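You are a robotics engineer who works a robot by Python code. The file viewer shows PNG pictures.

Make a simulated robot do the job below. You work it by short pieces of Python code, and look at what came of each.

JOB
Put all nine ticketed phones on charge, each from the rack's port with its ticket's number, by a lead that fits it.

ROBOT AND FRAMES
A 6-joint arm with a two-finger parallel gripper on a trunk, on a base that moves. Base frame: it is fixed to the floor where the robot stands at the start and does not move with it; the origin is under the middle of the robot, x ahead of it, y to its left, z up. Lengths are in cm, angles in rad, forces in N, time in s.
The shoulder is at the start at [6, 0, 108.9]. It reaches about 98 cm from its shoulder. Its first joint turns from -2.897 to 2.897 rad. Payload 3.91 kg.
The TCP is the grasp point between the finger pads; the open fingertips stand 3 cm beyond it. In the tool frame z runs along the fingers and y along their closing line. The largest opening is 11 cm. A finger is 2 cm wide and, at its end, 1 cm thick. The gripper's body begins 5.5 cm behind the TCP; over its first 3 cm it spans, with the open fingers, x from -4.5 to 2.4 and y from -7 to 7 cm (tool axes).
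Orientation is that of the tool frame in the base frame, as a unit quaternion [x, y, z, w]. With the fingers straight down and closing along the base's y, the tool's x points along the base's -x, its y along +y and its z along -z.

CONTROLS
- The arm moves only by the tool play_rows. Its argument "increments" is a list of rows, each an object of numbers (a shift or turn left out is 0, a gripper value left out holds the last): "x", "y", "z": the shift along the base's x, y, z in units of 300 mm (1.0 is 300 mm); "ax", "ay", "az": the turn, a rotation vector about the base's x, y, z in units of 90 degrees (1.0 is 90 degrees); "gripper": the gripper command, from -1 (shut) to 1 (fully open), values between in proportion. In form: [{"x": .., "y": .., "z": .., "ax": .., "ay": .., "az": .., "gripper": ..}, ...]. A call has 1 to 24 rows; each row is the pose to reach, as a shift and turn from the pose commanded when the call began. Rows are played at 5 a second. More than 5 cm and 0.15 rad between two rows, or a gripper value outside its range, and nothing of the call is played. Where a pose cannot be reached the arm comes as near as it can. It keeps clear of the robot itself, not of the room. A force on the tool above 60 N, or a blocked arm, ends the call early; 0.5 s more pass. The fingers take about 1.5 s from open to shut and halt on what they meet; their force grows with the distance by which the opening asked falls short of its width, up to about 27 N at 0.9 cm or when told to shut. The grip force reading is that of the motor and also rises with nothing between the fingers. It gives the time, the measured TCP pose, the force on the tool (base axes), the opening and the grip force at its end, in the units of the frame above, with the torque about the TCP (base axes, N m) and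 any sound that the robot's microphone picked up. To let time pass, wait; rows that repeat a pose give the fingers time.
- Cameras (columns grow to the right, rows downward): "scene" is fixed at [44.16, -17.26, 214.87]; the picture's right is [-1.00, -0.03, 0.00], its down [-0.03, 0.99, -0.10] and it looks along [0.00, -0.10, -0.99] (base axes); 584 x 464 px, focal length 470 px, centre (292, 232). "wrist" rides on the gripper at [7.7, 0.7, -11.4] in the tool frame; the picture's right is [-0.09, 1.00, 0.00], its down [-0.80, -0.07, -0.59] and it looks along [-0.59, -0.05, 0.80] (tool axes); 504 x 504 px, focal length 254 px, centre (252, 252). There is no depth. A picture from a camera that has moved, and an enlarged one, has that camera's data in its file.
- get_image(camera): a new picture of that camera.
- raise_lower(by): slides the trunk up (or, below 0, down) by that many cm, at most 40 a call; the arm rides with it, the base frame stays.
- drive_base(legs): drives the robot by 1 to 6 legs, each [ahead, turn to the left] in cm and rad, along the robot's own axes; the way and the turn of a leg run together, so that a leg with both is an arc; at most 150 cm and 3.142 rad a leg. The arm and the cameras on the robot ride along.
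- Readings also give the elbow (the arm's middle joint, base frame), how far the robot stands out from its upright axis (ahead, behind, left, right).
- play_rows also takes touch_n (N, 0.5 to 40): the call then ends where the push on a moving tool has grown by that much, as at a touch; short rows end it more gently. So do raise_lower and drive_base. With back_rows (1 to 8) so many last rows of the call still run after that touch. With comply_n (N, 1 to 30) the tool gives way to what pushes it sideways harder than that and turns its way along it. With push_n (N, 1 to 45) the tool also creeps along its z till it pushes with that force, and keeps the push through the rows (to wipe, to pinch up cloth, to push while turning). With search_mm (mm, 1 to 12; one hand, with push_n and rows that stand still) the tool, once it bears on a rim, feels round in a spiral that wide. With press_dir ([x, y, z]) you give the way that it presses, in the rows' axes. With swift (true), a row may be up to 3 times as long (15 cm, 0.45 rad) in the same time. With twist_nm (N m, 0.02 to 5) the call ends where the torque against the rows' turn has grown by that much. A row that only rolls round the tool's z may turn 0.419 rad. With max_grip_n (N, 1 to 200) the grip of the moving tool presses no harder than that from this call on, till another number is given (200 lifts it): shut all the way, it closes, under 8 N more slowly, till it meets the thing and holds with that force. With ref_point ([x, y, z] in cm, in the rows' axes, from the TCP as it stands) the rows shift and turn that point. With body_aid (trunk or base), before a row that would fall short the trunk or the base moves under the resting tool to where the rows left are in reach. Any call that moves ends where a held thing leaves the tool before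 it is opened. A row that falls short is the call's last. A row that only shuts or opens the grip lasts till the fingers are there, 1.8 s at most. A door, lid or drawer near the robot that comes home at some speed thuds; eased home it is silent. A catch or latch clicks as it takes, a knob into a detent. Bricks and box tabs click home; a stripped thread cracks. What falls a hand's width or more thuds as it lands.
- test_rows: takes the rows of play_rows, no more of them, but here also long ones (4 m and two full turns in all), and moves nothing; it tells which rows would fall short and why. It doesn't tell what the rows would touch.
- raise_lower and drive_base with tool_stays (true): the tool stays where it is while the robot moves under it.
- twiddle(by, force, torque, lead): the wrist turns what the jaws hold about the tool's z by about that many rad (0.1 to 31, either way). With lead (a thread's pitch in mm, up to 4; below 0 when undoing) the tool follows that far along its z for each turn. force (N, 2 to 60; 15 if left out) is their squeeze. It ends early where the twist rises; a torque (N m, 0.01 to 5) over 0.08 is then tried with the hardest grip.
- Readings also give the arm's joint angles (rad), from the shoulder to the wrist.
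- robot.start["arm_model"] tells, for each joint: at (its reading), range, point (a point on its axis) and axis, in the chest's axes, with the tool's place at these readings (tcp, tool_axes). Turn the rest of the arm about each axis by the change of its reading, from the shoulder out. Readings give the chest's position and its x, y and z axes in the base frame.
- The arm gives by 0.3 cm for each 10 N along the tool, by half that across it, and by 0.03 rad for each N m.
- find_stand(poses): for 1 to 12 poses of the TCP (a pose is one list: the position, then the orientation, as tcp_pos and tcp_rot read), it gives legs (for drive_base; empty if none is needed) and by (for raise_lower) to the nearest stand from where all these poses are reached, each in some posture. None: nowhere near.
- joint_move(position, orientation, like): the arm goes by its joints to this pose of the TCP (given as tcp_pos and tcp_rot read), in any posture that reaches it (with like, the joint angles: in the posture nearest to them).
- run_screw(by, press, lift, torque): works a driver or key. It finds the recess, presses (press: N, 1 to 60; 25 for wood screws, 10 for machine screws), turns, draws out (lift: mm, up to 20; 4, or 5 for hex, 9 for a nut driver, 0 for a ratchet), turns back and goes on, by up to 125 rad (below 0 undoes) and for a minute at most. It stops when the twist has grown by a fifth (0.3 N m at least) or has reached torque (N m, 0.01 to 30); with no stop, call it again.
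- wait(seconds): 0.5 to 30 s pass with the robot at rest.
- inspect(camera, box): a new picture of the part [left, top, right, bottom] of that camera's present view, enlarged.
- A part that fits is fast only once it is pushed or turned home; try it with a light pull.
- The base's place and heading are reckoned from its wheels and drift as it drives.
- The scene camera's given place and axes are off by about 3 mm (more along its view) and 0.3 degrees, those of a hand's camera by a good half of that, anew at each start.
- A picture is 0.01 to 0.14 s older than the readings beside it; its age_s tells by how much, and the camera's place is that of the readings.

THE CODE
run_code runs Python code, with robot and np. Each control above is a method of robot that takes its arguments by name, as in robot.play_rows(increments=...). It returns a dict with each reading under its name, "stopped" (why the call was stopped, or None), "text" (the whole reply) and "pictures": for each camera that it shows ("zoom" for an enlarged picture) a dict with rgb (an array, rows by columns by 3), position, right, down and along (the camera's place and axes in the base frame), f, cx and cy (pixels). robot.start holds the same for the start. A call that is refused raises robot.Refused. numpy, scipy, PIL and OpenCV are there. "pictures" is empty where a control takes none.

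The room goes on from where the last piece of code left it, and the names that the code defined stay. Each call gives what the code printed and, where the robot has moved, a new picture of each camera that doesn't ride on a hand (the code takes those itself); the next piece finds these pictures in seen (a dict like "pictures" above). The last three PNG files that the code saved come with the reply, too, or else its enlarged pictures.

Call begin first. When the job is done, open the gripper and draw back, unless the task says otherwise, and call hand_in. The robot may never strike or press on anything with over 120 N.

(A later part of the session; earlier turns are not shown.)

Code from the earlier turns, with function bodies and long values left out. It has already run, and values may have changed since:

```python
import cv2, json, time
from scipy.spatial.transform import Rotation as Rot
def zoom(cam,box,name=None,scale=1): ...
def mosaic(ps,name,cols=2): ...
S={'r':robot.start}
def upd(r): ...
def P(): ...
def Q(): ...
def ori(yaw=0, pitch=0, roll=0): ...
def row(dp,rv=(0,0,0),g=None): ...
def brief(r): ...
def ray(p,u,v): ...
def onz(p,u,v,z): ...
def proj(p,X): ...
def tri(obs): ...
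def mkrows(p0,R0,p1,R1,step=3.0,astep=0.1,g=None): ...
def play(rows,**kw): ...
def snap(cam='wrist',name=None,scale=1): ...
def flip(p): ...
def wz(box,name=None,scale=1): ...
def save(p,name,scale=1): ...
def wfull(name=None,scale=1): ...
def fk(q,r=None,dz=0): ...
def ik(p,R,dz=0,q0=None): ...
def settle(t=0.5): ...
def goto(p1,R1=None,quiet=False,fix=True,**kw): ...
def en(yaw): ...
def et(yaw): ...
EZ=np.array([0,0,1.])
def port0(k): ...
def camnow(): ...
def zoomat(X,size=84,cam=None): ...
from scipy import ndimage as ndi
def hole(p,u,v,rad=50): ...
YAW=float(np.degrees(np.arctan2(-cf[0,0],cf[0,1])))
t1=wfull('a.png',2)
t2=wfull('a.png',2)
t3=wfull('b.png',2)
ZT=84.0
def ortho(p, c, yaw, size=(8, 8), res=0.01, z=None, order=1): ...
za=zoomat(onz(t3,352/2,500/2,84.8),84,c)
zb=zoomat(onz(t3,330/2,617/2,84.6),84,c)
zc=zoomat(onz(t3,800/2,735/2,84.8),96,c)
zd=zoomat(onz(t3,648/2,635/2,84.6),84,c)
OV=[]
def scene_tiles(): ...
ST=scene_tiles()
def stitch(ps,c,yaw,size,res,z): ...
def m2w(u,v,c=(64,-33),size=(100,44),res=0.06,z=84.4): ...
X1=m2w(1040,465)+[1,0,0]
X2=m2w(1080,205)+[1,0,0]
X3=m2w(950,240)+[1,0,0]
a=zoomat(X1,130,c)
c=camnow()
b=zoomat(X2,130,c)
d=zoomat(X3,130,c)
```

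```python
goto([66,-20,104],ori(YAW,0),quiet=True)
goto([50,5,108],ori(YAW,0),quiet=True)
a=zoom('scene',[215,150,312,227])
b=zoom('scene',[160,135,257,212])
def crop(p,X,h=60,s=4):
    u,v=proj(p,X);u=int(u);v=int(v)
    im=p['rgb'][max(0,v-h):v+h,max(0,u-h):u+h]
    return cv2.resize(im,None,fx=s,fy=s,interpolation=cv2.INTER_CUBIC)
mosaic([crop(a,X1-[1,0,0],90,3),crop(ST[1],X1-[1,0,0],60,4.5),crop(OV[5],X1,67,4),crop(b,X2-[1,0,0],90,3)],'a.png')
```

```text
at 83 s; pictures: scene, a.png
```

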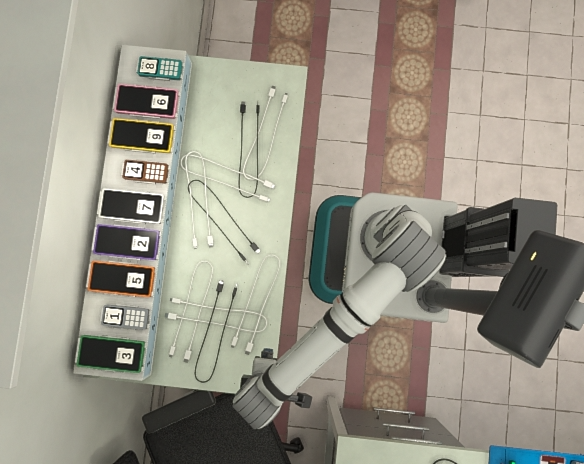

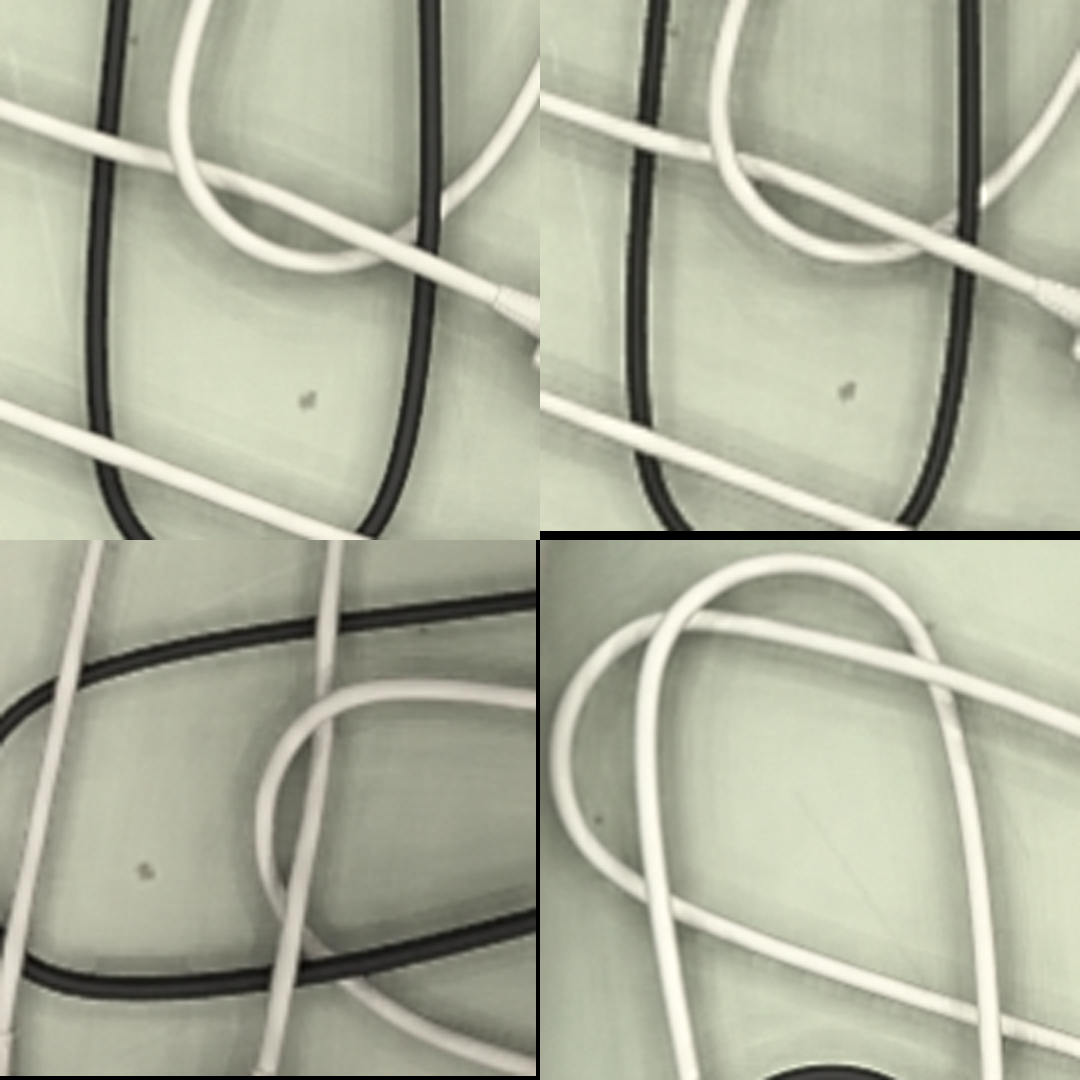

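```python
# nominal camera in the tool frame
def camR(p): return np.array([p['right'],p['down'],p['along']]).T
c=camnow();settle();c=camnow()
print(Q().inv().apply(c['position']-P()), (Q().inv().as_matrix()@camR(c)).T)
TC=[];RC=[]
def addcal():
    c=camnow();TC.append(Q().inv().apply(c['position']-P()));RC.append(Q().inv().as_matrix()@camR(c));return c
PLG={'A8':m2w(525,390),'P8':m2w(512,460),'C9':m2w(290,485),'A9':m2w(270,555)}
TD={}
for k,X in PLG.items():
    X=X+[1,0,0]
    R=ori(YAW,-20)
    goto(X+EZ*15.5-R.apply([7.7,0.7,-11.4])-en(YAW)*0,R,hold=1,quiet=True) if False else None
    R=ori(YAW,-15)
    tgt=X+EZ*15.0-R.apply([7.7,0.7,-11.4])
    print(k,tgt.round(1))
    goto(tgt+EZ*4,R,quiet=True);goto(tgt,R,hold=1,quiet=True);settle()
    c=addcal();TD[k]=zoomat(X,96,c)
    goto(tgt+EZ*4,R,quiet=True)
mosaic([ortho(TD[k],PLG[k]+[1,0,0],YAW,(6,6),0.01,z=84.6) for k in PLG],'a.png')
```

```text
[  7.74247938   0.72176002 -11.29392649] [[-0.08726153  0.99618376  0.00175537]
 [-0.80085997 -0.0692163  -0.59499868]
 [-0.59249718 -0.0532964   0.80377268]]
A8 [ 69.4 -15.5  86.4]
resid 0.89 0.008
resid 0.77 0.005
P8 [ 65.3 -14.4  86.4]
resid 0.35 0.005
resid 0.91 0.019
resid 1.12 0.021
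C9 [64.7 -1.  86.4]
resid 0.26 0.004
resid 0.88 0.007
resid 0.93 0.011
A9 [60.6  0.5 86.4]
resid 0.75 0.006
resid 0.75 0.004
at 98 s; pictures: scene, a.png
```

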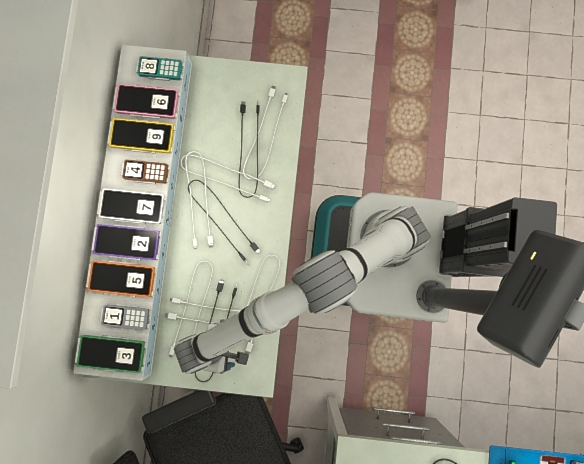

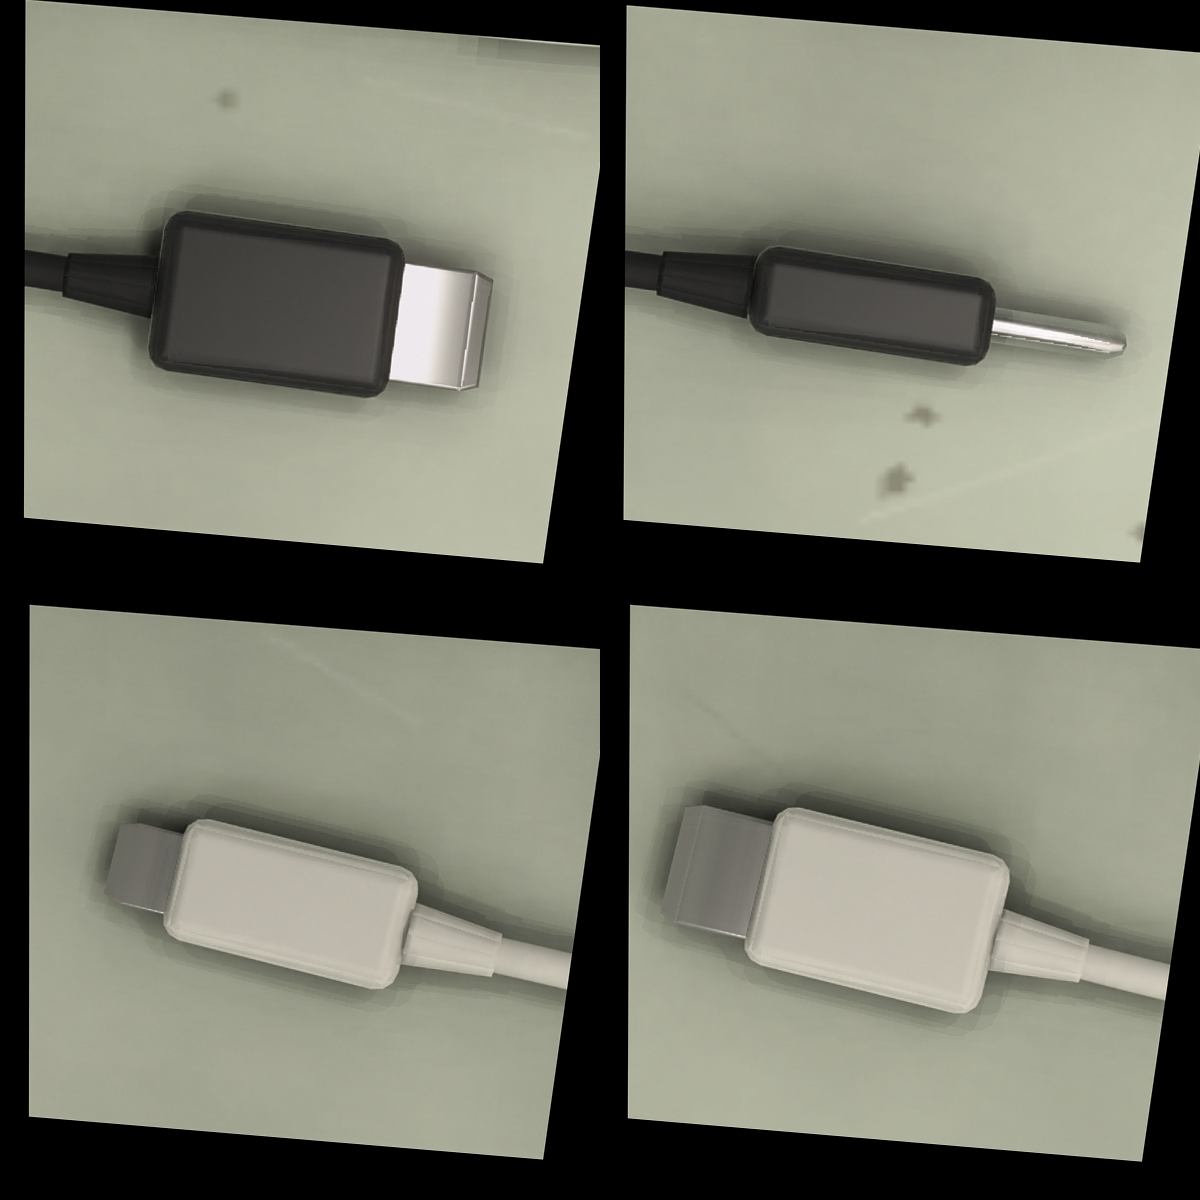

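```python
print(np.array(TC).round(2))
def lowest(p,R,w=None):
    w=S['r']['grip_width'] if w is None else w
    pts=np.array([[sx*1.0,sy*(w/2+1),3.0] for sx in(-1,1) for sy in(-1,1)])
    return (np.array(p)+R.apply(pts))[:,2].min()
_goto2=goto
def goto(p1,R1=None,low=0.5,**kw):
    R=Q() if R1 is None else R1
    if lowest(p1,R)<ZT+low: raise Exception('too low %s'%lowest(p1,R))
    return _goto2(p1,R1,**kw)
SOFF=np.array([0.95,0.2,0])
def sfix(p):
    q=dict(p);q['position']=np.array(p['position'])+SOFF;return q
MC=(67,-33);MS=(100,46);MR=0.06
def smap(name='m.png'):
    ps=[sfix(zoom('scene',[u,v,u+146,v+116])) for v in (45,125,205,285) for u in (125,175)]
    im=stitch(ps,MC,YAW,MS,MR,84.4)
    if name: save(im,name)
    S['map']=im
    return im
def m2w(u,v,z=84.4):
    W=int(MS[0]/MR);H=int(MS[1]/MR)
    return np.array([MC[0],MC[1],z])-(u-W/2)*MR*et(YAW)-(v-H/2)*MR*en(YAW)
def w2m(X):
    W=int(MS[0]/MR);H=int(MS[1]/MR);d=np.array(X)-[MC[0],MC[1],0]
    return W/2-d@et(YAW)/MR,H/2-d@en(YAW)/MR
goto([58,0,104],ori(YAW,0))
goto([38,2,110],ori(YAW+30,0))
smap('a.png');
```

```text
[[  7.76   0.63 -11.49]
 [  7.74   0.66 -11.44]
 [  7.61   0.59 -11.38]
 [  7.67   0.8  -11.46]]
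t=99.7 p=[57.8, 0.09, 104.04] F=[0.5, 0.3, -0.1] T=[0.02, 0.03, 0.01] w=9.96 gf=0.1 stop=None
resid 0.34 0.003
t=101.5 p=[38.05, 1.73, 109.8] F=[0.1, 0.3, 0.6] T=[0.0, 0.03, -0.03] w=9.96 gf=0.0 stop=None
at 101 s; pictures: scene, a.png
```

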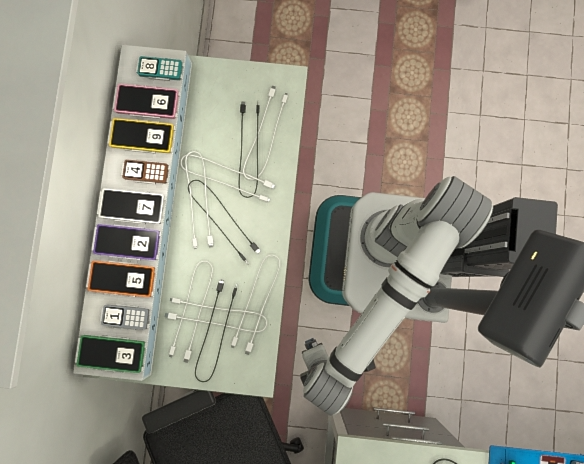

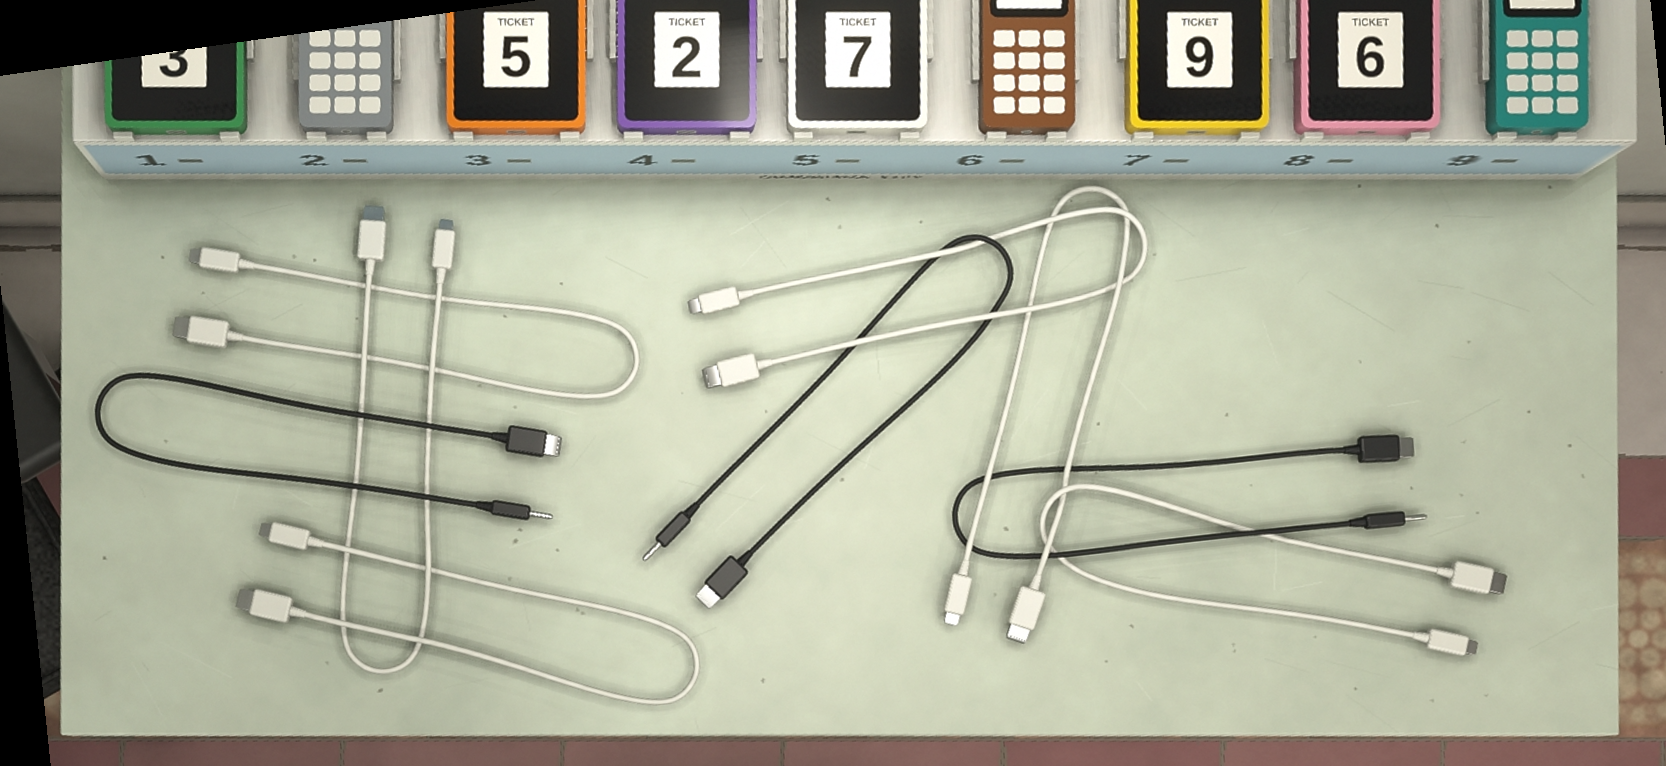

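```python
from scipy.spatial import ConvexHull
from scipy.optimize import minimize
DIM={'A':dict(L=2.4,hw=0.8,hh=0.4,Ls=0.92,sw=0.6,sh=0.225,ch=0.16,cs=0.1),
     'C':dict(L=2.4,hw=0.6,hh=0.325,Ls=0.65,sw=0.415,sh=0.125,ch=0.14,cs=0.07),
     'P':dict(L=2.4,hw=0.45,hh=0.4,Ls=1.38,sw=0.175,sh=0.175,ch=0.16,cs=0.09)}
_sph=np.array([[np.cos(a)*np.cos(b),np.sin(a)*np.cos(b),np.sin(b)] for a in np.linspace(0,np.pi/2,4) for b in np.linspace(0,np.pi/2,4)])
def parts(kind,D=None):
    D=D or DIM[kind];r=0.17
    B=np.array([[ -D['L']/2+sx*(D['L']/2-r+r*s[0]),sy*(D['hw']-r+r*s[1]),sz*(D['hh']-r+r*s[2])] for sx in(-1,1) for sy in(-1,1) for sz in(-1,1) for s in _sph])
    if kind=='P':
        an=np.linspace(0,2*np.pi,16,endpoint=False)
        Sh=np.array([[x,rr*np.cos(a),rr*np.sin(a)] for x,rr in((0,D['sw']),(D['Ls']-D['ch'],D['sw']),(D['Ls'],D['sw']-D['cs'])) for a in an])
    else:
        Sh=np.array([[x,sy*(D['sw']-c),sz*(D['sh']-c)] for x,c in((0,0),(D['Ls']-D['ch'],0),(D['Ls'],D['cs'])) for sy in(-1,1) for sz in(-1,1)])
    an=np.linspace(0,2*np.pi,10,endpoint=False)
    Bo=np.array([[x,rr*np.cos(a),rr*np.sin(a)] for x,rr in((-D['L'],0.32),(-D['L']-0.9,0.22)) for a in an])
    return B,Sh,Bo
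def hull2(uv):
    h=ConvexHull(uv);return uv[h.vertices],h.equations
def outline(p,kind,X,R,D=None,n=70):
    hs=[hull2(proj(p,X+R.apply(q))) for q in parts(kind,D)]
    out=[]
    for i in (0,1):
        V=hs[i][0];V2=np.roll(V,-1,0);L=np.linalg.norm(V2-V,axis=1);cum=np.r_[0,np.cumsum(L)]
        s=(np.arange(n*2 if i==0 else n)+.5)/(n*2 if i==0 else n)*cum[-1];j=np.searchsorted(cum,s)-1
        t=((s-cum[j])/L[j])[:,None];pts=V[j]*(1-t)+V2[j]*t
        d=(V2-V)[j]/L[j][:,None];nr=np.c_[d[:,1],-d[:,0]]
        keep=np.ones(len(pts),bool)
        for k in range(3):
            if k!=i: keep&=~((pts@hs[k][1][:,:2].T+hs[k][1][:,2]).max(1)<2)
        out.append((pts[keep],nr[keep]))
    return out,hs
def overlay(p,kind,X,R,D=None,scale=2,im=None):
    if im is None: im=cv2.resize(p['rgb'],None,fx=scale,fy=scale,interpolation=cv2.INTER_CUBIC)
    out,hs=outline(p,kind,X,R,D)
    for (pts,_),col in zip(out,((255,0,0),(0,80,255))):
        for u,v in pts: cv2.circle(im,(int(round((u*scale-.5)*8)),int(round((v*scale-.5)*8))),9,col,-1,cv2.LINE_AA,3)
    return im
def grads(p,sig):
    key='g%.1f'%sig
    if key not in p:
        f=p['rgb'].astype(np.float32)
        f=np.dstack([np.log(f.mean(2)+25)*100,3*(f[...,0]-f[...,1])])
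        p[key]=(ndi.gaussian_filter(f,(sig,sig,0),order=(0,1,0)),ndi.gaussian_filter(f,(sig,sig,0),order=(1,0,0)))
    return p[key]
def escore(p,kind,X,R,sig,D=None,mask=None):
    gx,gy=grads(p,sig);out,_=outline(p,kind,X,R,D)
    pts=np.vstack([o[0] for o in out]);nr=np.vstack([o[1] for o in out])
    mx=(pts[:,0]-.5).astype(np.float32)[None];my=(pts[:,1]-.5).astype(np.float32)[None]
    a=np.stack([ndi.map_coordinates(gx[...,c],[my[0],mx[0]],order=1)*nr[:,0]+ndi.map_coordinates(gy[...,c],[my[0],mx[0]],order=1)*nr[:,1] for c in (0,1)],1)
    s=np.sqrt(np.linalg.norm(a,axis=1)*sig+0.5)
    if mask is not None:
        w=ndi.map_coordinates(mask.astype(np.float32),[my[0],mx[0]],order=1);return (s*w).sum()/max(w.sum(),20)
    return s.mean()
def fit_table(ps,kind,X,yaw,D=None,rng=0.6):
    # X: centre of the body; returns centre of body, yaw
    D=D or DIM[kind]
    def pose(x):
        R=Rot.from_euler('z',x[2]*20,degrees=True);return np.array([x[0],x[1],ZT+D['hh']])+R.apply([D['L']/2,0,0]),R
    def f(x,sig): return -sum(escore(p,kind,*pose(x),sig,D) for p in ps)
    x0=np.array([X[0],X[1],yaw/20])
    g=np.arange(-rng,rng+.01,0.15)
    x=min((x0+[a,b,0] for a in g for b in g),key=lambda x:f(x,6.))
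    for sig,st in((5.,0.12),(2.5,0.05),(1.2,0.02)):
        x=minimize(f,x,args=(sig,),method='Nelder-Mead',options=dict(initial_simplex=np.vstack([x,x+np.eye(3)*st]),xatol=2e-3,fatol=1e-4)).x
    return np.array([x[0],x[1],ZT+D['hh']]),x[2]*20,pose(x),-f(x,1.2)/len(ps)
def myaw(u0,v0,u1,v1):
    d=m2w(u1,v1)-m2w(u0,v0);return np.degrees(np.arctan2(d[1],d[0]))
def grip_cmd(w): return w/11.02*2-1
t0=time.time()
ims=[]
for k,kind,yw,others in (('A8','A',-101,[]),('P8','P',-101,[]),('C9','C',73,[]),('A9','A',73,[])):
    Xc,y_,(X,R),sc_=fit_table([TD[k]],kind,PLG[k]+[1,0.2,0],yw,rng=0.3);print(k,Xc.round(2),round(y_,1),sc_)
    ims.append(overlay(TD[k],kind,X,R,scale=1.5))
mosaic(ims,'a.png');print(time.time()-t0)
```

```text
A8 [ 64.93 -14.23  84.4 ] -102.0 4.048073066851471
P8 [ 60.78 -13.1   84.4 ] -103.0 3.559058268082249
C9 [60.26  0.14 84.32] 70.8 2.9312473033714754
A9 [56.14  1.75 84.4 ] 71.9 3.543197919886879
6.00666356086731
at 101 s; pictures: a.png
```

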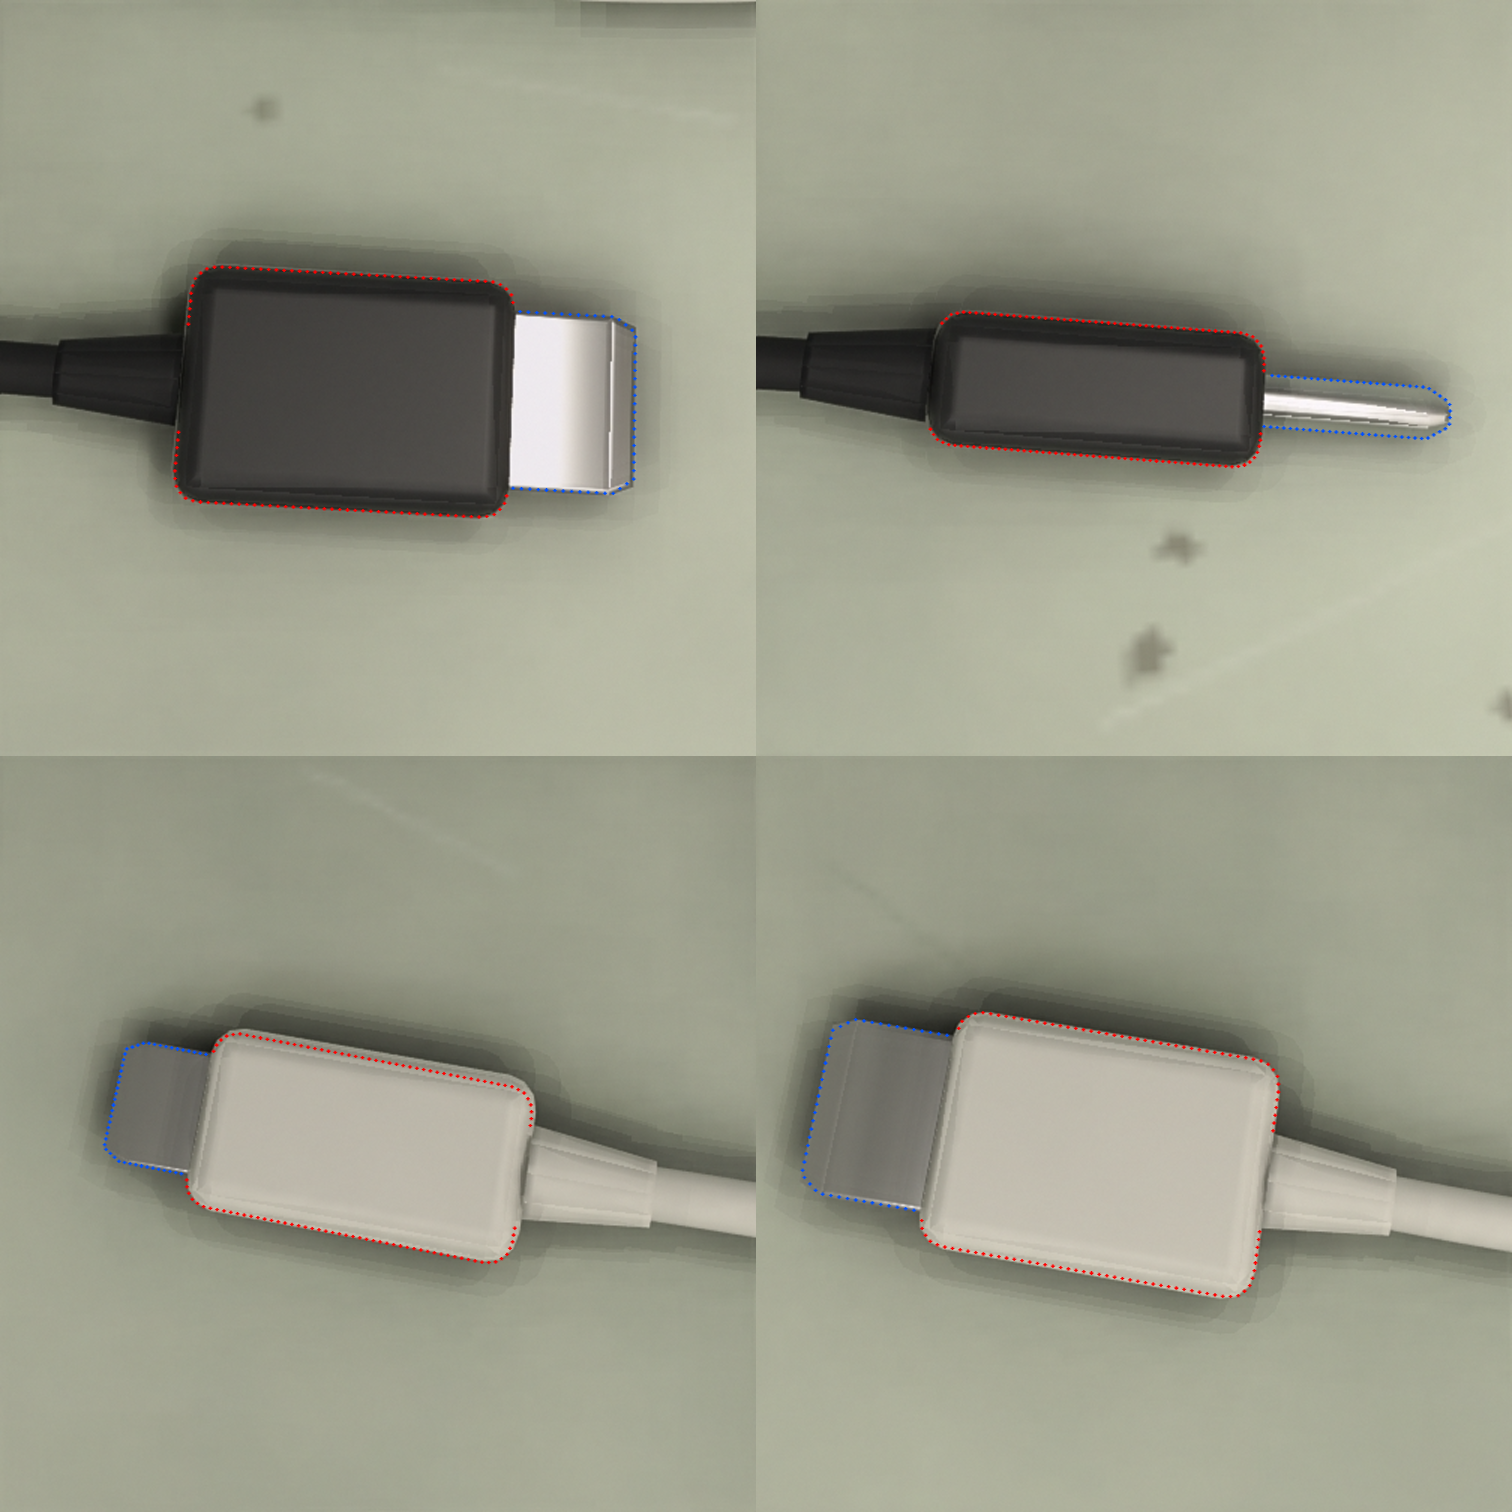

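```python
DIM['C']['hw']=0.625
XA6=m2w(371,240);XC6=m2w(443,245);ya6=myaw(369,262,373,208);yc6=myaw(441,268,446,222);print(XA6,ya6,XC6,yc6)
goto([62,-5,104],ori(YAW,0),g=grip_cmd(7),quiet=True)
XC7=m2w(220,260)
goto(XC7-en(YAW)*2+EZ*8,ori(YAW,8),hold=1);c=camnow();zC7=zoomat(XC7,84,c)
zA7=zoomat(m2w(207,331),84,c)
def fit_dims(items,kind,keys):
    D0=dict(DIM[kind]);x0=[]
    for p,X,yw in items:
        Xc,y_,_,_=fit_table([p],kind,X,yw,rng=0.45);x0+=[Xc[0],Xc[1],y_/20]
    n=len(x0);x0+=[D0[k] for k in keys]
    def un(x):
        D=dict(D0);D.update(zip(keys,x[n:]));ps=[]
        for i in range(len(items)):
            R=Rot.from_euler('z',x[3*i+2]*20,degrees=True);ps.append((np.array([x[3*i],x[3*i+1],ZT+D['hh']])+R.apply([D['L']/2,0,0]),R))
        return D,ps
    def f(x,sig):
        D,ps=un(x);return -sum(escore(it[0],kind,*q,sig,D) for it,q in zip(items,ps))
    x=np.array(x0)
    for sig,st in((3,0.04),(1.5,0.02),(1.2,0.01)):
        x=minimize(f,x,args=(sig,),method='Nelder-Mead',options=dict(initial_simplex=np.vstack([x,x+np.eye(len(x))*st]),xatol=2e-3,fatol=1e-4,maxfev=900)).x
    D,ps=un(x);print(kind,{k:round(v,3) for k,v in D.items()})
    return [overlay(it[0],kind,*q,D,scale=1) for it,q in zip(items,ps)]
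ims=fit_dims([(TD['C9'],[60.26,.14],70.8),(zC7,XC7,myaw(240,263,192,256))],'C',['L','hw','hh','Ls','sw','sh'])
ims+=fit_dims([(TD['A9'],[56.14,1.75],72),(zA7,m2w(207,331),myaw(228,334,176,326))],'A',['L','hw','hh','Ls','sw','sh'])
ims+=fit_dims([(TD['P8'],[60.78,-13.1],-103),(zb,[60.78,-13.1],-103)],'P',['L','hw','hh','Ls','sw'])
mosaic(ims,'a.png',3)
```

```text
[77.60767695 -5.99089062 84.4       ] -8.479994572919043 [ 76.98883198 -10.27684802  84.4       ] -10.447047675552021
resid 0.32 0.01
resid 0.3 0.005
t=105.7 p=[74.92, 3.39, 92.17] F=[0.4, -0.3, -0.5] T=[-0.01, 0.0, 0.02] w=6.94 gf=0.0 stop=None
C {'L': np.float64(2.391), 'hw': np.float64(0.635), 'hh': np.float64(0.295), 'Ls': np.float64(0.674), 'sw': np.float64(0.418), 'sh': np.float64(0.118), 'ch': 0.14, 'cs': 0.07}
A {'L': np.float64(2.397), 'hw': np.float64(0.82), 'hh': np.float64(0.331), 'Ls': np.float64(0.927), 'sw': np.float64(0.606), 'sh': np.float64(0.213), 'ch': 0.16, 'cs': 0.1}
P {'L': np.float64(2.399), 'hw': np.float64(0.442), 'hh': np.float64(0.397), 'Ls': np.float64(1.379), 'sw': np.float64(0.177), 'sh': 0.175, 'ch': 0.16, 'cs': 0.09}
at 106 s; pictures: scene, a.png
```

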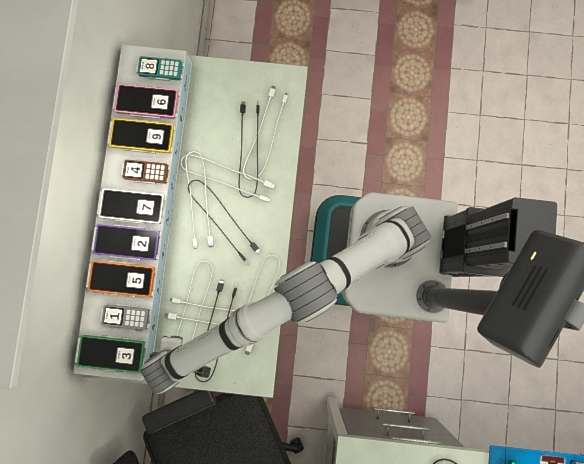

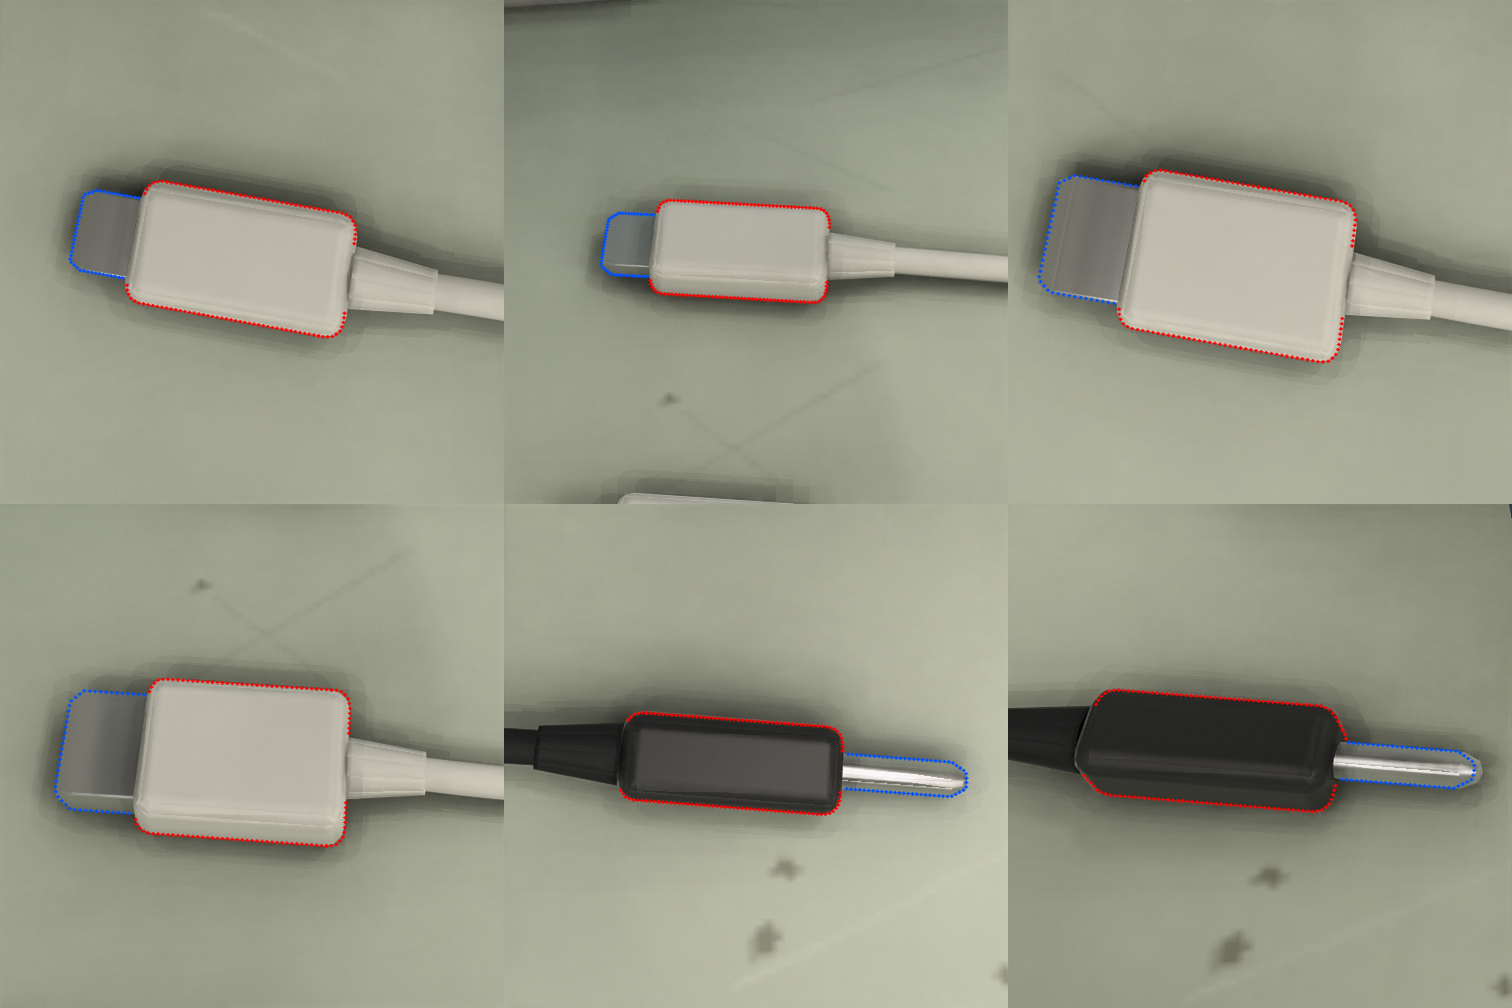

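```python
DIM['A'].update(hw=0.81,hh=0.36,Ls=0.93);DIM['C'].update(hw=0.63,hh=0.31,Ls=0.67);DIM['P'].update(hw=0.44,Ls=1.4)
TCn=np.array([7.7,0.69,-11.41])
RCn=Rot.from_matrix(np.array(RC)).mean();print(RCn.as_matrix().T.round(4))
# from the start picture, where the pose is nearly exact
def toolpose(p):
    M=camR(p)
    if (RCn.as_matrix()[:,0]@(Q().inv().as_matrix()@M[:,0]))<0: M=M*[-1,-1,1]
    R=Rot.from_matrix(M)*RCn.inv();return np.array(p['position'])-R.apply(TCn),R
P5=np.array([79.345,-34.288,88.24]);PITCH=9.6
def port(k): return P5+et(YAW)*PITCH*(5-k)
def sock(k): return port(k)+en(YAW)*0.39+EZ*4.35
def boxpts(a,b,n=5):
    return np.array([[x,y,z] for x in np.linspace(a[0],b[0],n) for y in np.linspace(a[1],b[1],n) for z in np.linspace(a[2],b[2],n)])
GP=np.vstack([boxpts([-4.5,-7,-8.5],[2.4,7,-5.5]),boxpts([-5,-8.5,-20],[5,8.5,-8.5]),boxpts([5,-2.5,-14],[10.5,4,-9])])
def clear(p,R,w=3):
    F=boxpts([-1,-w/2-1,-5.5],[1,w/2+1,3],7)
    X=np.array(p)+R.apply(np.vstack([GP,F]));n=(X-P5)@en(YAW);z=X[:,2]
    def d(n0,z0):
        a=n0-n;b=z-z0
        return np.where((a>0)&(b>0),np.hypot(a,b),np.maximum(a,b))
    dd=np.minimum(d(0,92.8),d(0.4,93.6))
    return round(float(dd[:len(GP)].min()),2),round(float(dd[len(GP):].min()),2)
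BACK={'A':1.4,'C':1.4,'P':1.6}
def grasp_pose(kind,Xc,yaw,pitch=0,roll=0,h=0.1,back=None):
    R=ori(yaw,pitch,roll);b=BACK[kind] if back is None else back
    tip=np.array([Xc[0],Xc[1],ZT])+en(yaw)*(1.2-b)
    p=tip-R.apply([0,0,3.0])
    p[2]+=ZT+h-lowest(p,R,2*DIM[kind]['hw'])
    return p,R
def setgrip(w,**kw):
    return play([row([0,0,0],g=grip_cmd(w) if w>0 else -1)],**kw)
def look_plug(kind,Xc,yaw,name='a.png',rng=0.75):
    c=camnow();z=zoomat(np.array(Xc)+en(yaw)*0.3,84,c)
    Xc2,y2,(X,R),s=fit_table([z],kind,Xc,yaw,rng=rng)
    im=overlay(z,kind,X,R,scale=1)
    if name: mosaic([im,flip(c)],name)
    print('fit',Xc2.round(2),round(y2,1),'score',round(s,2),'shift',(Xc2-Xc)[:2].round(2))
    return Xc2,y2,c,im
p,R=grasp_pose('A',XA6,ya6,6);print(p,clear(p,R),clear(p+EZ*2.5,R))
goto(P()+EZ*5,quiet=True)
goto(p+EZ*6,R,g=grip_cmd(3.2),quiet=True)
goto(p+EZ*2.0,R,hold=1)
Xc,yw,c,im=look_plug('A',XA6,ya6)
pt,Rt=toolpose(c);print(pt,P(),np.degrees((Rt*Q().inv()).as_rotvec()))
z=zoomat(pt+Rt.apply([0,0,3]),100,c)
im=cv2.resize(z['rgb'],None,fx=2,fy=2)
w=S['r']['grip_width']
for sx in(-1,1):
  for sy in(-1,1):
    u,v=proj(z,pt+Rt.apply([sx,sy*w/2,3]))*2;cv2.circle(im,(int(u),int(v)),4,(255,0,0),-1)
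save(im,'b.png')
```

```text
[[-8.750e-02  9.962e-01 -7.000e-04]
 [-8.002e-01 -7.070e-02 -5.956e-01]
 [-5.933e-01 -5.160e-02  8.033e-01]]
[77.09970638 -5.91515522 87.18809415] (0.33, 2.85) (2.06, 2.85)
resid 0.43 0.006
resid 0.25 0.004
t=108.6 p=[76.95, -6.0, 89.0] F=[0.0, 0.6, -0.3] T=[0.0, 0.04, -0.03] w=3.25 gf=0.1 stop=None
fit [77.65 -5.97 84.36] -8.1 score 3.96 shift [0.05 0.02]
[76.97338456 -5.93711822 88.88576991] [76.95 -6.   89.  ] [-0.16370771  0.16173732 -0.04324335]
at 109 s; pictures: scene, a.png, b.png
```

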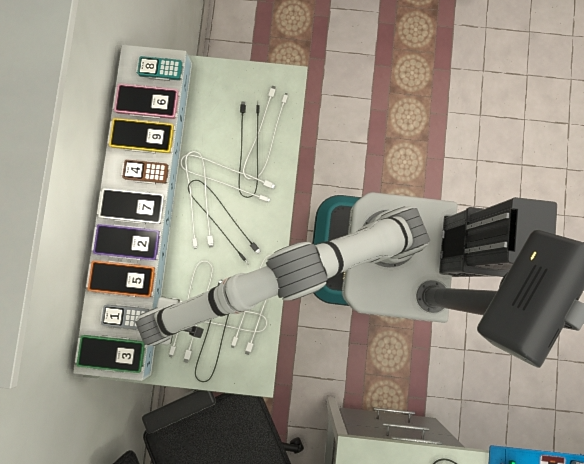

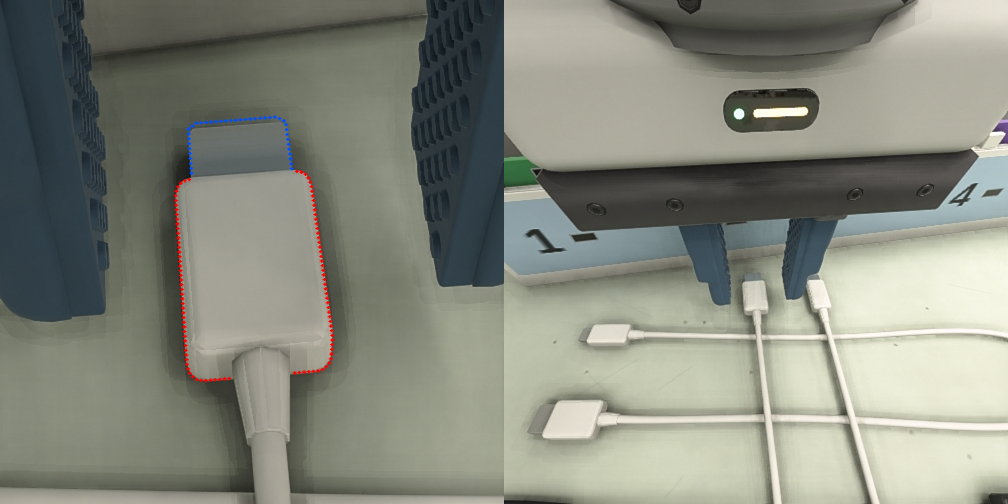

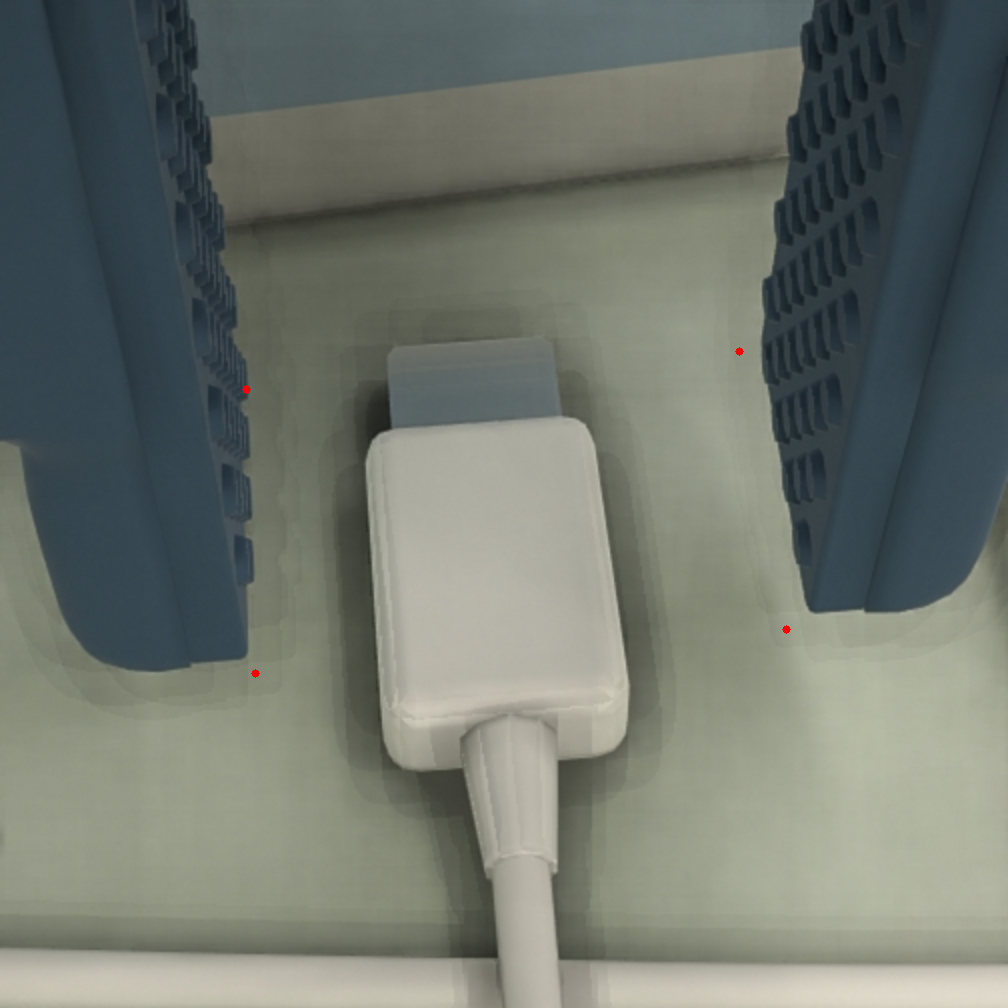

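```python
def rel(dp,rv=(0,0,0),step=1.0,g=None,hold=1,**kw):
    dp=np.array(dp,float);rv=np.array(rv,float)
    n=int(max(1,np.ceil(np.linalg.norm(dp)/step),np.ceil(np.linalg.norm(rv)/0.08)))
    rows=[row(dp*k/n,rv*k/n,g) for k in range(1,n+1)];rows+=[rows[-1]]*hold
    return play(rows,**kw)
def to_pose(c,p,R,**kw):
    pt,Rt=toolpose(c);return rel(np.array(p)-pt,(R*Rt.inv()).as_rotvec(),**kw)
def touch_down(dist=1.6,f=2.5,step=0.12):
    n=int(np.ceil(dist/step));r=play([row([0,0,-step*k]) for k in range(1,n+1)],touch_n=f)
    print('touch',brief(r));return r
p,R=grasp_pose('A',Xc,yw,8);print(p,clear(p,R))
r=to_pose(c,p+EZ*0.7,R);print(brief(r))
c=camnow();za=zoomat(Xc,84,c)
r=touch_down()
r=settle();print(r['mean force'])
c=camnow();zb=zoomat(Xc,84,c)
mosaic([za,zb],'a.png')
```

```text
[77.04329728 -5.88223045 87.20997731] (0.54, 2.82)
t=109.1 p=[77.13, -5.83, 87.91] F=[0.3, 0.7, 0.1] T=[0.0, 0.0, -0.04] w=3.25 gf=0.2 stop=None
touch t=111.6 p=[77.22, -5.98, 87.19] F=[0.0, 0.2, 0.5] T=[-0.03, -0.01, -0.01] w=3.25 gf=0.1 stop=stopped in row 10: the force on the tool changed by as much as was asked; the commanded pose now lies on the row's line, as far along as the tool got
[0.03, 0.65, 0.79]
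at 112 s; pictures: scene, a.png
```

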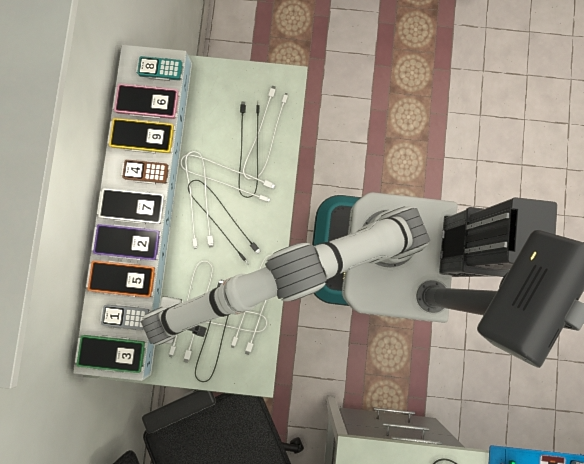

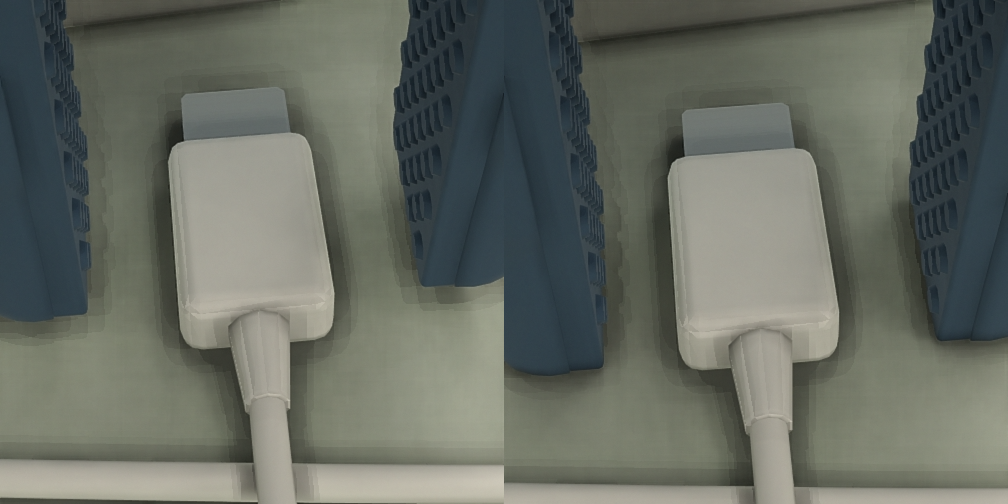

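```python
print(proj(c,Xc),proj(c,Xc+en(yw)*2.2),proj(c,Xc-en(yw)*1.3))
HB=[208,190,292,274]
r=rel([0,0,0.05]);
h0=wz(HB)
r=setgrip(0);print(r['text'])
r=settle();print(brief(r),r['mean force'])
h1=wz(HB)
mosaic([h0,h1],'a.png')
```

```text
[252.21715639 218.54463284] [255.07896514 243.88651756] [250.25371186 201.15794169]
time: 113.8
tcp_pos: [77.22, -5.87, 87.29]
tcp_rot: [0.072, 0.995, -0.002, 0.071]
force: [-0.6, 0.3, -0.2]
mean force: [0.02, -0.19, -0.03]
torque: [-0.01, -0.02, -0.02]
grip_width: 1.51
gripper_force: 27.1
joint angles: [-0.485, 0.702, 0.0, 1.461, -0.091, 0.857, 0.602]
elbow: [44.15, -18.32, 125.21]
joints allow a turn about the tool's z of: [2.269, -3.491]
trunk travel left (down, up): [-39.4, 21.6]
robot x, y, heading: [11.63, -29.42, -0.088]
stands out: [67.0, 26.0, 34.4, 26.3]
chest position: [11.72, -29.03, 96.95]
chest axes: [[0.9964, -0.0845, -0.0002], [0.0845, 0.9964, -0.0001], [0.0002, 0.0, 1.0]]
t=114.3 p=[77.22, -5.87, 87.29] F=[0.7, 0.6, 0.3] T=[-0.01, 0.01, 0.0] w=1.51 gf=26.7 stop=None [-0.2, 0.12, 0.01]
at 114 s; pictures: scene, a.png
```

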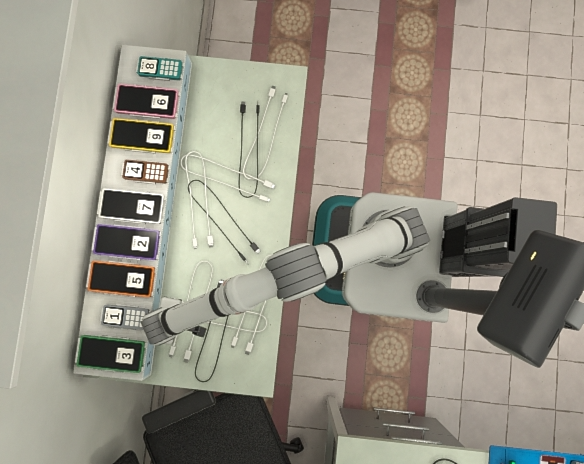

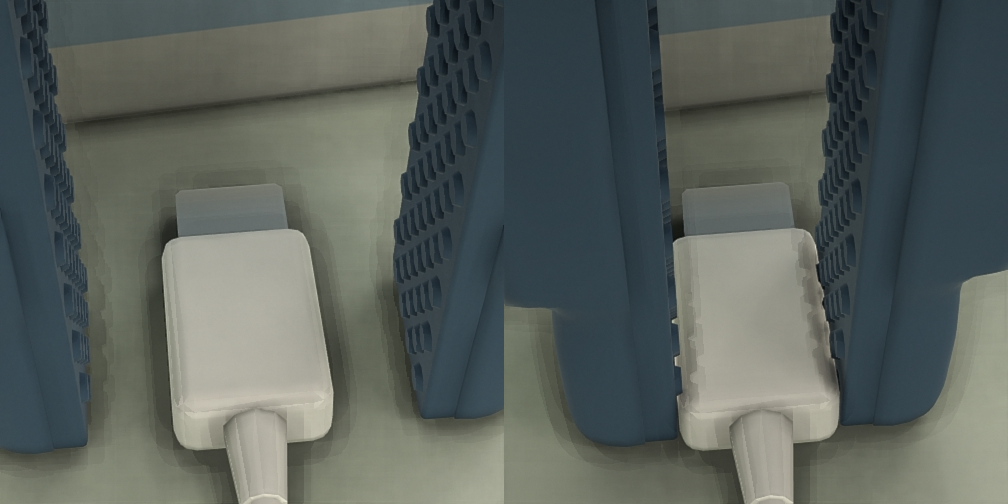

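```python
def fingermask(p):
    f=ndi.gaussian_filter(p['rgb'].astype(np.float32),(1,1,0))
    m=(f[...,2]>f[...,0]*1.45+2)&(f[...,2]>f[...,1]*1.08)
    return ~ndi.binary_dilation(m,iterations=5)
def toolcam(p):
    # the same picture with its camera in the tool frame
    q={k:v for k,v in p.items()};M=RCn.as_matrix()
    q['position']=TCn.copy();q['right']=-M[:,0];q['down']=-M[:,1];q['along']=M[:,2];return q
def fit_hand(p,kind,X,R,free=(0,1,5),prior=None):
    # X,R: plug (body front centre) in tool frame; free dofs in plug frame: x,y,z,roll,pitch,yaw
    q=toolcam(p);m=fingermask(p);free=list(free)
    def pose(x):
        d=np.zeros(6);d[free]=x
        Rn=R*Rot.from_rotvec(d[3:]*0.35)
        return X+R.apply(d[:3])+R.apply([-1.2,0,0])-Rn.apply([-1.2,0,0]),Rn
    def f(x,sig): return -escore(q,kind,*pose(x),sig,mask=m)
    x=np.zeros(len(free))
    for sig,st in((4.,0.08),(2.,0.04),(1.2,0.02)):
        x=minimize(f,x,args=(sig,),method='Nelder-Mead',options=dict(initial_simplex=np.vstack([x,x+np.eye(len(x))*st]),xatol=1e-3,fatol=1e-4)).x
    Xn,Rn=pose(x);return Xn,Rn,x,-f(x,1.2)
def table_in_hand(kind,pitch,b,h=0.05):
    # plug lying on the table, tool's lowest corner h above it
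    R=ori(0,pitch);low=R.apply([[1,0,3],[-1,0,3]])[:,2].min()
    X=R.apply([0,0,3])+[b,0,0];X[2]=low-h+DIM[kind]['hh']
    return R.inv().apply(X),R.inv()
X0,R0=table_in_hand('A',8,1.4)
for p in (h0,h1):
    X1,R1,x,s=fit_hand(p,'A',X0,R0);print(X1.round(3),x.round(3),s)
    X2,R2,x,s=fit_hand(p,'A',X1,R1,(0,1,2,5));print('  +z',X2.round(3),x.round(3),s)
H={'kind':'A','X':X1,'R':R1,'pitch':8,'ref':h1}
def ins_pose(T,gap):
    Rw=Rot.from_euler('z',YAW,degrees=True);R=Rw*H['R'].inv()
    front=T-en(YAW)*(gap+DIM[H['kind']]['Ls'])
    return front-R.apply(H['X']),R
p,R=ins_pose(port(2),1.2);print(p,clear(p,R,1.5),R.as_euler('ZYX',degrees=True))
r=rel([-0.2,0,2.0]);print(brief(r))
h2=wz(HB)
goto(p,R,step=1.5,hold=1);settle()
h3=wz(HB);c=camnow()
mosaic([overlay(toolcam(q),'A',H['X'],H['R'],scale=1) for q in (h1,h2,h3)]+[flip(c)],'a.png')
```

```text
[-1.337 -0.031  3.015] [-0.074 -0.035  0.011] 3.9651459974706165
  +z [-1.291 -0.027  2.924] [-0.057  0.004  0.084 -0.   ] 4.133836755163303
[-1.328 -0.061  3.014] [-0.083 -0.061 -0.   ] 3.396856823812015
  +z [-1.434 -0.097  3.254] [ 0.139 -0.03  -0.223 -0.014] 3.4056540321324924
[77.62715682 -5.2201722  91.03997731] (3.56, 2.46) [175.7632191   8.        180.       ]
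t=115.4 p=[77.13, -5.74, 89.18] F=[0.6, -0.9, 0.1] T=[0.0, -0.02, 0.0] w=1.51 gf=27.2 stop=None
t=116.3 p=[77.43, -5.33, 90.97] F=[-0.6, -0.3, -1.0] T=[-0.04, 0.02, 0.02] w=1.51 gf=26.7 stop=None
at 117 s; pictures: scene, a.png
```

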